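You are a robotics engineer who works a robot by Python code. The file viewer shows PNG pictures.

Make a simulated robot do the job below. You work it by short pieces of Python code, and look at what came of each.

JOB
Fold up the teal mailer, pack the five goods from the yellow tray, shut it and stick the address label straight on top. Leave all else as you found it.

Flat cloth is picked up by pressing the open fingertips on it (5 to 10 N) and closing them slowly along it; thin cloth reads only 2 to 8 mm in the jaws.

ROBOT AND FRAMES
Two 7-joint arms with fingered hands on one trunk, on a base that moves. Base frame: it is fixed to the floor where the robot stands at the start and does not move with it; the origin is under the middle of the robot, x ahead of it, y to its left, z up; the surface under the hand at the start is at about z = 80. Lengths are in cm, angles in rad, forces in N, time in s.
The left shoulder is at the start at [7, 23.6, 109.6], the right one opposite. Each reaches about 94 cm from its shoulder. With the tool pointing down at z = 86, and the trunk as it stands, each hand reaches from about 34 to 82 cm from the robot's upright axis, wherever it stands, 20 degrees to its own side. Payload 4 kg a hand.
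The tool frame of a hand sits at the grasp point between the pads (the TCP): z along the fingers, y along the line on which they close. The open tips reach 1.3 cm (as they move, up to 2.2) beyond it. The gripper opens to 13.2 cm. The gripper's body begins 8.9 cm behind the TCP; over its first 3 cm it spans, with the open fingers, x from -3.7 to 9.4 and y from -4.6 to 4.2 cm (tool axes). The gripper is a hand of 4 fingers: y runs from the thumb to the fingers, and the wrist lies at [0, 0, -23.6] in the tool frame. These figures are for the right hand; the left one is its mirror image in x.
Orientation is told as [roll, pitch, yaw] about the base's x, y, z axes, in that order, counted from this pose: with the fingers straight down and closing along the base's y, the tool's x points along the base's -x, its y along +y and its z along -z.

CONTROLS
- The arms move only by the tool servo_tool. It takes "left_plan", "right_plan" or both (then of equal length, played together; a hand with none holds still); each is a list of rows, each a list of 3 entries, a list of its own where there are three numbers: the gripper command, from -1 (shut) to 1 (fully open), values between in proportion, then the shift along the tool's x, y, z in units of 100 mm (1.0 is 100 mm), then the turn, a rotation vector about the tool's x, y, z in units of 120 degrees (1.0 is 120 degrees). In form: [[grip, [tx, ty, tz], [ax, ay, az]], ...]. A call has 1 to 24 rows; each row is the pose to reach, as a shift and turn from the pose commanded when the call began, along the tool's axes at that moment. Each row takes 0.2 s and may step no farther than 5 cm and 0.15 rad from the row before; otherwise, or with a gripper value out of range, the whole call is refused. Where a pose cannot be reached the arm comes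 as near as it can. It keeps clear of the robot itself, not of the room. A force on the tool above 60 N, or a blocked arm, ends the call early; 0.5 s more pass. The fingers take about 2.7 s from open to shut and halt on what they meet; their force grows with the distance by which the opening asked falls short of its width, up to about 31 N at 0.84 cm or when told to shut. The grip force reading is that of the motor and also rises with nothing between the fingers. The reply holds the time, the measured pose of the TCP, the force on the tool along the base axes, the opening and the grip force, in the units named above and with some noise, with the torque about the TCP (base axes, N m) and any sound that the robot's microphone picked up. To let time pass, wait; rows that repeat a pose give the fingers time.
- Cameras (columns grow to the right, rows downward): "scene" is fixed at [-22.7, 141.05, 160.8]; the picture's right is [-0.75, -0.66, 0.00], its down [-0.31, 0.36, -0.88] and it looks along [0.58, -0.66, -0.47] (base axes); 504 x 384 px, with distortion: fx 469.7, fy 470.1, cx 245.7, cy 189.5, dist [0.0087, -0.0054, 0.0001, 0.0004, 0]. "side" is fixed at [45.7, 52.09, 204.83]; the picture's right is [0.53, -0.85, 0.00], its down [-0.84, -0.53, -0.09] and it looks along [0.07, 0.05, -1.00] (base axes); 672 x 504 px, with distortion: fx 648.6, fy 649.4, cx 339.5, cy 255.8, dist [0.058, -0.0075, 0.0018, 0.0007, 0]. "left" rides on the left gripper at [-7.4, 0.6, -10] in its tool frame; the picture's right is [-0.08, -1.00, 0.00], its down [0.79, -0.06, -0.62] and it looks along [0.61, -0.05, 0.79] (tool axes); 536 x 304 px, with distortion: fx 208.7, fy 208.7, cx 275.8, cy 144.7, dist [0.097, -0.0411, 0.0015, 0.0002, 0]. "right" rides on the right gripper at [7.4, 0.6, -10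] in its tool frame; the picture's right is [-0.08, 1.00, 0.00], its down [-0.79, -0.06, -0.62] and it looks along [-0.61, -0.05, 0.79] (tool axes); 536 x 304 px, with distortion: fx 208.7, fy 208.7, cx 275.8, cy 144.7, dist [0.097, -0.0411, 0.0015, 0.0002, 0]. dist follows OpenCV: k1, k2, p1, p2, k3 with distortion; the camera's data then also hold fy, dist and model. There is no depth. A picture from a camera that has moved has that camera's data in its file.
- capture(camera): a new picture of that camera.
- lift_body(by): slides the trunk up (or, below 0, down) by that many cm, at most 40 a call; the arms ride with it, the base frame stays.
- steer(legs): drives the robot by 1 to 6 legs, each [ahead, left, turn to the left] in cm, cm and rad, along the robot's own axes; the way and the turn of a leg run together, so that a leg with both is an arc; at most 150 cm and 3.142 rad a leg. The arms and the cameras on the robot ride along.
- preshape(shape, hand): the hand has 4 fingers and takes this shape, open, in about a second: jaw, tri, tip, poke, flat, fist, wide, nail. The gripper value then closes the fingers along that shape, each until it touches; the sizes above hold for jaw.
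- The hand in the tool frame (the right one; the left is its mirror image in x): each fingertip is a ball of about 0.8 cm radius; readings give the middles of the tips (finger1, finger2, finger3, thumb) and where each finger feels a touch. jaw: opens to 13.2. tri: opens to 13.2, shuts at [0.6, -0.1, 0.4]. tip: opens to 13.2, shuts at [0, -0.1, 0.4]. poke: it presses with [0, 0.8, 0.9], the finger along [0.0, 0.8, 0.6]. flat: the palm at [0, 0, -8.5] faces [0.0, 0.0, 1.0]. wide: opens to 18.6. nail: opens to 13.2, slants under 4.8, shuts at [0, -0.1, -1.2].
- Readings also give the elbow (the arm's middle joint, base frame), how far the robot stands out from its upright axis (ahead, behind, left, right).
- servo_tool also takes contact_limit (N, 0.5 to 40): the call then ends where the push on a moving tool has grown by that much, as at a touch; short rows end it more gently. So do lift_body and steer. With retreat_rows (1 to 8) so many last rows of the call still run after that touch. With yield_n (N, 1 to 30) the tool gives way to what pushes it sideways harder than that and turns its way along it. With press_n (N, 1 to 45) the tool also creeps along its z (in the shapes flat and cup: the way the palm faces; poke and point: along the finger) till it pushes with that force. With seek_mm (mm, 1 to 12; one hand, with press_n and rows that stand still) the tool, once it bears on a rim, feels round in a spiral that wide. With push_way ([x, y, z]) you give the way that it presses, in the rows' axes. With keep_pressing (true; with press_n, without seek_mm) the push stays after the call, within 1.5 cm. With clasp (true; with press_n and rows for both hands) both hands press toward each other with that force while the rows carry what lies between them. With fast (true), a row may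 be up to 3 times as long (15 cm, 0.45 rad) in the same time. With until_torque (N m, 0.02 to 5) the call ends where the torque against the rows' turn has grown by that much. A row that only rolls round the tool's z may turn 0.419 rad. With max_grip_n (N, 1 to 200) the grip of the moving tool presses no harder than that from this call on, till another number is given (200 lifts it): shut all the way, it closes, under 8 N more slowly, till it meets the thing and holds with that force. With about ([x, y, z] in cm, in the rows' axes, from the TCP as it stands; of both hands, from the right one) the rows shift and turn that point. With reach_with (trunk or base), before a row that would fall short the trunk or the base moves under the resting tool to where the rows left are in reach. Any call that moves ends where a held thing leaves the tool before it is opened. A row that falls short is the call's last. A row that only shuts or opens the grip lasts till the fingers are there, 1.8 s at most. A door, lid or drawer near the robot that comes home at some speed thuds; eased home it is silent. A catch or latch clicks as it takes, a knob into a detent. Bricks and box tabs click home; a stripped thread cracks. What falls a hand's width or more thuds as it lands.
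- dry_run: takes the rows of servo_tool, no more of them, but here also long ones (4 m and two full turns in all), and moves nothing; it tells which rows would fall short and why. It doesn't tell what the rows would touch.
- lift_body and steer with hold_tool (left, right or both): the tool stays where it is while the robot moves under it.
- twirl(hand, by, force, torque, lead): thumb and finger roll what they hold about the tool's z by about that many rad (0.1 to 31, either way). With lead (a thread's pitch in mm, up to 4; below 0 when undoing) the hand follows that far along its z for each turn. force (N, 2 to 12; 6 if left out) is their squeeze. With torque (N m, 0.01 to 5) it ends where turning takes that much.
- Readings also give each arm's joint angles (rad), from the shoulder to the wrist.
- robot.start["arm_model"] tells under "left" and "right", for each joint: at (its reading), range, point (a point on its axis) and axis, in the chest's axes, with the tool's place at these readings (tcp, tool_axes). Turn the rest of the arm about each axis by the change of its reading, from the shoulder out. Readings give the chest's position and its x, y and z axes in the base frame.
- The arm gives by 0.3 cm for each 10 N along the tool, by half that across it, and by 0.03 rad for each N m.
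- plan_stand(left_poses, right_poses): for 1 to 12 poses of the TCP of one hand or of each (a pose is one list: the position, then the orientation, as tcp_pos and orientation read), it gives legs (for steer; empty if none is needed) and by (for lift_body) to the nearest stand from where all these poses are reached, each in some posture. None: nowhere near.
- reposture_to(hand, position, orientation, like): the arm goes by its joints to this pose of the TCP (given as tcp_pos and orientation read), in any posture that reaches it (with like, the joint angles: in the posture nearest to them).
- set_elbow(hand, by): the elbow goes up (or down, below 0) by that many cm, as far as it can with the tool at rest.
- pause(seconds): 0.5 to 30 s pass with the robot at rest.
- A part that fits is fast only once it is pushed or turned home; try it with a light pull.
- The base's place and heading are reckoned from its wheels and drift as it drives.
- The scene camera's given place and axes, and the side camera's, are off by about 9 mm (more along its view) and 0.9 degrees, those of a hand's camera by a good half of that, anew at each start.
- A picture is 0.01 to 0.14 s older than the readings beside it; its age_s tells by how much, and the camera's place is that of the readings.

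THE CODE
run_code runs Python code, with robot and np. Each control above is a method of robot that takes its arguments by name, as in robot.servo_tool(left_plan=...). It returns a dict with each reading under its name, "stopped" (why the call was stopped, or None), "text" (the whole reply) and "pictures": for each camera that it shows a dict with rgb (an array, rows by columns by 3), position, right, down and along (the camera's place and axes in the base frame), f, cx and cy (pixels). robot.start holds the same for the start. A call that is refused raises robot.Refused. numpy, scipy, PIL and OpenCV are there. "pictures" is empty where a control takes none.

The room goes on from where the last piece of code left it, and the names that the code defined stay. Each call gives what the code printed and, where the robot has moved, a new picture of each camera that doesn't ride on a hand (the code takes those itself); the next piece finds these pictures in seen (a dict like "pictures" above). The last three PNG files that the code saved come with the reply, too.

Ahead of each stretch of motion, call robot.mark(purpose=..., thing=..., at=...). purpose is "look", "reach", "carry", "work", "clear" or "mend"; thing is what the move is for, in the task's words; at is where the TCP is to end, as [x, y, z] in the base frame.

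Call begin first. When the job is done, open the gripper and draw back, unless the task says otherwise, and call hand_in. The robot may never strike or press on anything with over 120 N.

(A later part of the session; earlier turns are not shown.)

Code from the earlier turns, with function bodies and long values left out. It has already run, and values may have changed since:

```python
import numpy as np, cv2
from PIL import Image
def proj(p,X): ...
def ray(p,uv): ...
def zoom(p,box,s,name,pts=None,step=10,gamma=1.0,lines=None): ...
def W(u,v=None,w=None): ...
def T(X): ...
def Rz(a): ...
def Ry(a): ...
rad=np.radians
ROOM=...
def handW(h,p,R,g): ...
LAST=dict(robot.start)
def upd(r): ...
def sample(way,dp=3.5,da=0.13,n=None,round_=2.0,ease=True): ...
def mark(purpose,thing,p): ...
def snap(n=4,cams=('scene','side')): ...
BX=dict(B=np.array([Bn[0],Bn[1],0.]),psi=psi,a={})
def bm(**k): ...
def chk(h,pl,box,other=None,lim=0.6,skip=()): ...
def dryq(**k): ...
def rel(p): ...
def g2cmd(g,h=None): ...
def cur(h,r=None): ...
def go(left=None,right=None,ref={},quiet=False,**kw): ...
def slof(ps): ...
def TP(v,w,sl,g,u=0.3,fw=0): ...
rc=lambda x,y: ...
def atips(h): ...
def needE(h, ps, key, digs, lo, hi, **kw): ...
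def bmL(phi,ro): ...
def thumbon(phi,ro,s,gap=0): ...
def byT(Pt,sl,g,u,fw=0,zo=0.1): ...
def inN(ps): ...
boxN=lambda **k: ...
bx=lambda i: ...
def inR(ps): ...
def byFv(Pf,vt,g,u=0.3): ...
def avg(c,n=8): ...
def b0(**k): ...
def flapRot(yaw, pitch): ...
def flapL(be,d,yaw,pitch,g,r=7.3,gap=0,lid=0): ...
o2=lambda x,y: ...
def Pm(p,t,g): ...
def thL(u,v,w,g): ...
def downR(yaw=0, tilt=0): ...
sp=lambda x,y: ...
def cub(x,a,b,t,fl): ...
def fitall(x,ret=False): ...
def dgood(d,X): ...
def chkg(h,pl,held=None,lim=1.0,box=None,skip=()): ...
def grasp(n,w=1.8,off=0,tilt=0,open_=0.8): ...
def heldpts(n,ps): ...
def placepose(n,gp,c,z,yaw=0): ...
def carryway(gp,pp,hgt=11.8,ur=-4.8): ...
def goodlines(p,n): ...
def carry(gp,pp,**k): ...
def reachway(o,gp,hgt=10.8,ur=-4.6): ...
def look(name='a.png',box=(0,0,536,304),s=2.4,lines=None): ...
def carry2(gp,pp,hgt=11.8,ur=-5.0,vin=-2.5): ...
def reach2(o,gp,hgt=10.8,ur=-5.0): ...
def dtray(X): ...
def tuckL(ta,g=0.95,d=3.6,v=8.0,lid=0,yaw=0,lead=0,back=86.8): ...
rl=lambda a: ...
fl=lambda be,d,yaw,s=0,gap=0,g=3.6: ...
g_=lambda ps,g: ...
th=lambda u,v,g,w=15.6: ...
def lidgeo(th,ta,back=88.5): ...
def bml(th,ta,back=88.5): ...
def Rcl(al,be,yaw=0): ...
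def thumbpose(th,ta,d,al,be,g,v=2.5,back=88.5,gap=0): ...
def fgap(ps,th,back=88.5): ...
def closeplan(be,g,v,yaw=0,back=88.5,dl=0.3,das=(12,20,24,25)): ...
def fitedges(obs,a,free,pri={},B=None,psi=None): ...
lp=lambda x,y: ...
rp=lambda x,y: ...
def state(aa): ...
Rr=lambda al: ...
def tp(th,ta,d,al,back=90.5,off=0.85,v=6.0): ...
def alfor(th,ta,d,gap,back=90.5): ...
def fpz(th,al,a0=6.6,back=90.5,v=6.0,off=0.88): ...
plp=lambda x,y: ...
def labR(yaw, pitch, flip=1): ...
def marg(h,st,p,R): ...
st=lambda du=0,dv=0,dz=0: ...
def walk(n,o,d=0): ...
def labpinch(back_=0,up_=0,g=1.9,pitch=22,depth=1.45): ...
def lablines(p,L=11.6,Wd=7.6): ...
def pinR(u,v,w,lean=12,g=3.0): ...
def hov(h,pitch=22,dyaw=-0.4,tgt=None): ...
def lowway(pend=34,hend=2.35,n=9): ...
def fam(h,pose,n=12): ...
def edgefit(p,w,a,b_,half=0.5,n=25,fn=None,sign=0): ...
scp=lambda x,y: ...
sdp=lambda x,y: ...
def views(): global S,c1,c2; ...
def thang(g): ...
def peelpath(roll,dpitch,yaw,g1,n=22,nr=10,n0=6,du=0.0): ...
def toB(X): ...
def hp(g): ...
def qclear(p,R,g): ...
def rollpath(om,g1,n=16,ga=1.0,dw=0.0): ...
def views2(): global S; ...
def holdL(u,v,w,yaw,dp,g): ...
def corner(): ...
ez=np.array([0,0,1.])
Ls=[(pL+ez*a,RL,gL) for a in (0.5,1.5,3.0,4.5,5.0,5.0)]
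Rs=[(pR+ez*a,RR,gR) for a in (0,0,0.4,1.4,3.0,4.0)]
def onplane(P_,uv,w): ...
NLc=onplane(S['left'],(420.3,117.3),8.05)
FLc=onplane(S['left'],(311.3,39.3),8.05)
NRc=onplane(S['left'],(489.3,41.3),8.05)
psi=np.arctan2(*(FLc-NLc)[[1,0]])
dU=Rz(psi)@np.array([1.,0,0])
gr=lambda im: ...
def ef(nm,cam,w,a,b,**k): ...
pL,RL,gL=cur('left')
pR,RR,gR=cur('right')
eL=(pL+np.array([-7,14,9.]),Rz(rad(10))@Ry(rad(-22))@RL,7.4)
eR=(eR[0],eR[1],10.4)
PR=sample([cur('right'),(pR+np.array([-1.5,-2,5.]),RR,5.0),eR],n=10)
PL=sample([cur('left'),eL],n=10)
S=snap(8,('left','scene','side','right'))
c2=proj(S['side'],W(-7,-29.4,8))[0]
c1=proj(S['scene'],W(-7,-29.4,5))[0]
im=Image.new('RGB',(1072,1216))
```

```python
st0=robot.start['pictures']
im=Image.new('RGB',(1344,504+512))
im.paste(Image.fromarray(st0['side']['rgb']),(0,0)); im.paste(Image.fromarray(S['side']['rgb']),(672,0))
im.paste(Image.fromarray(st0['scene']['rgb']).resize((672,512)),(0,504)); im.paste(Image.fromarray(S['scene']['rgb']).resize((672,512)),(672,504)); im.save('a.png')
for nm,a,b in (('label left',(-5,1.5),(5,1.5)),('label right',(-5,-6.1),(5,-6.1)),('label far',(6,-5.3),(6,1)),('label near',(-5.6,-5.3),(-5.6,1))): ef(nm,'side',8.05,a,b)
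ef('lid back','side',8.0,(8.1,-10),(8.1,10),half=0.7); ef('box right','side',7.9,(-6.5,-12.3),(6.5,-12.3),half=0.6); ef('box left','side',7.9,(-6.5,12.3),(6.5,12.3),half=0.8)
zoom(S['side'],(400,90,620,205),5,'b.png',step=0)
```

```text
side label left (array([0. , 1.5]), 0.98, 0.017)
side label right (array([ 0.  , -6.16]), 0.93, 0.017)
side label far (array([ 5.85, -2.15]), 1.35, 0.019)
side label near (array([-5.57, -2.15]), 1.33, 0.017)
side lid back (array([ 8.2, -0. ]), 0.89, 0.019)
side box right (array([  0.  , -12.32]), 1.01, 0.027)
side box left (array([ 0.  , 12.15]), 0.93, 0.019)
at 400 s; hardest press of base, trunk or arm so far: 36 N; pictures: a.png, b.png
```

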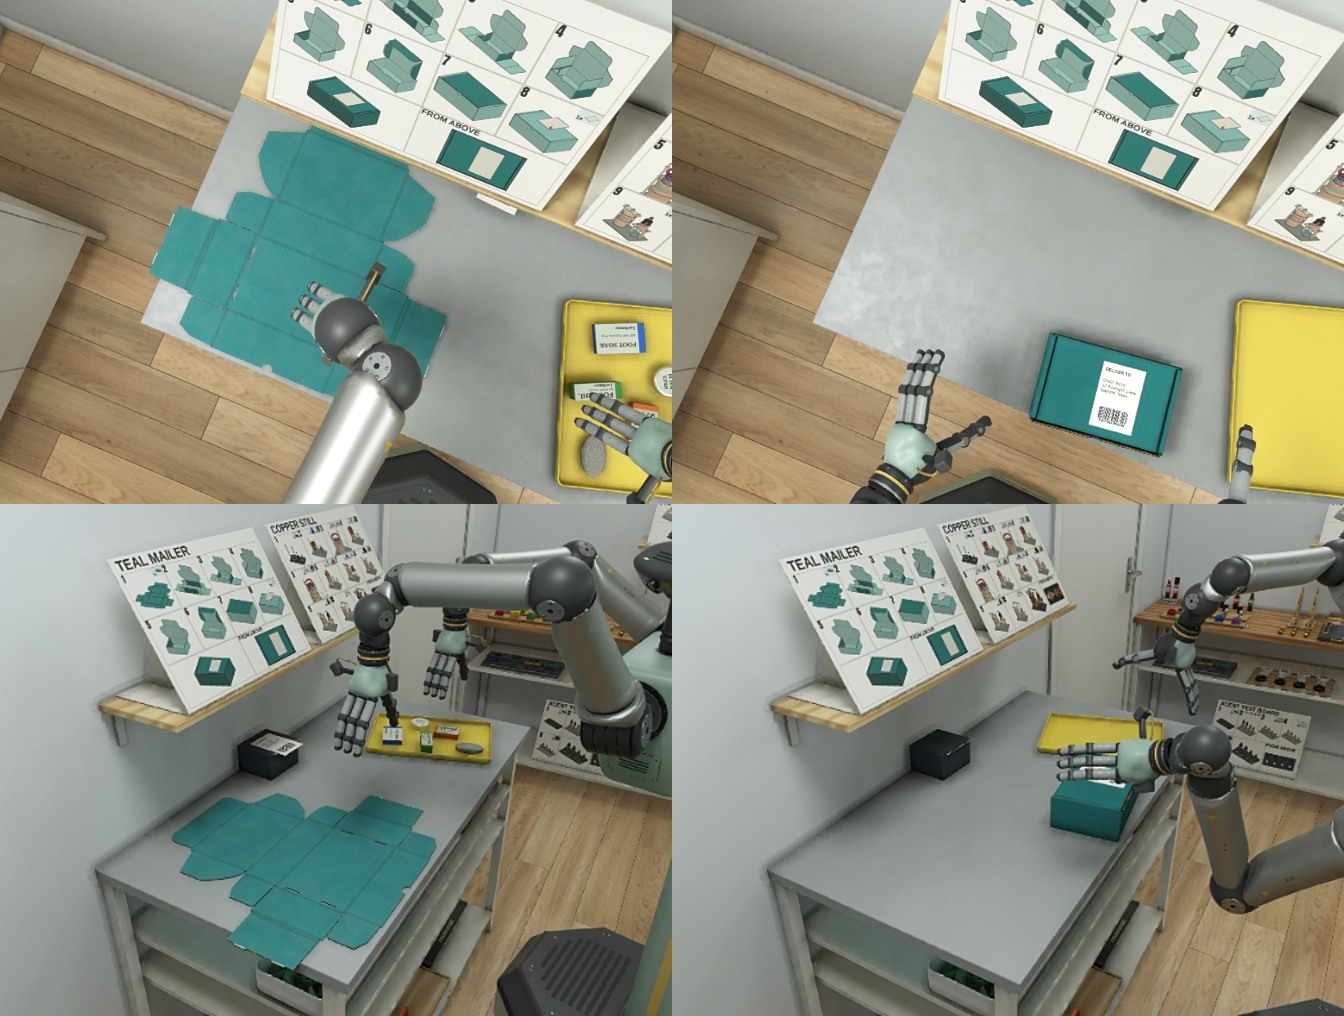

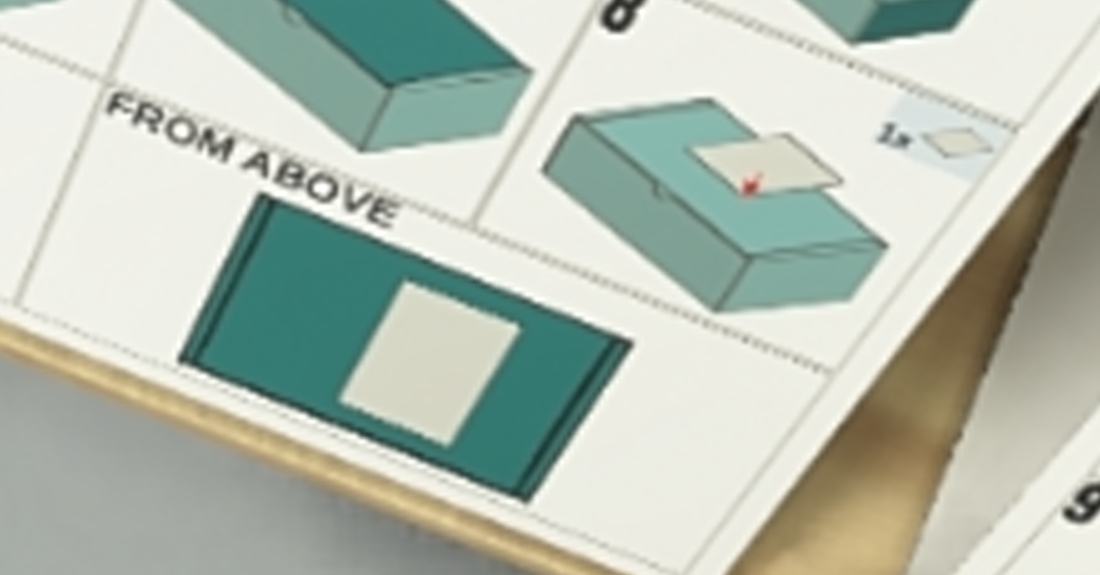

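Request:
hand_in()

```text
Handed in.
```

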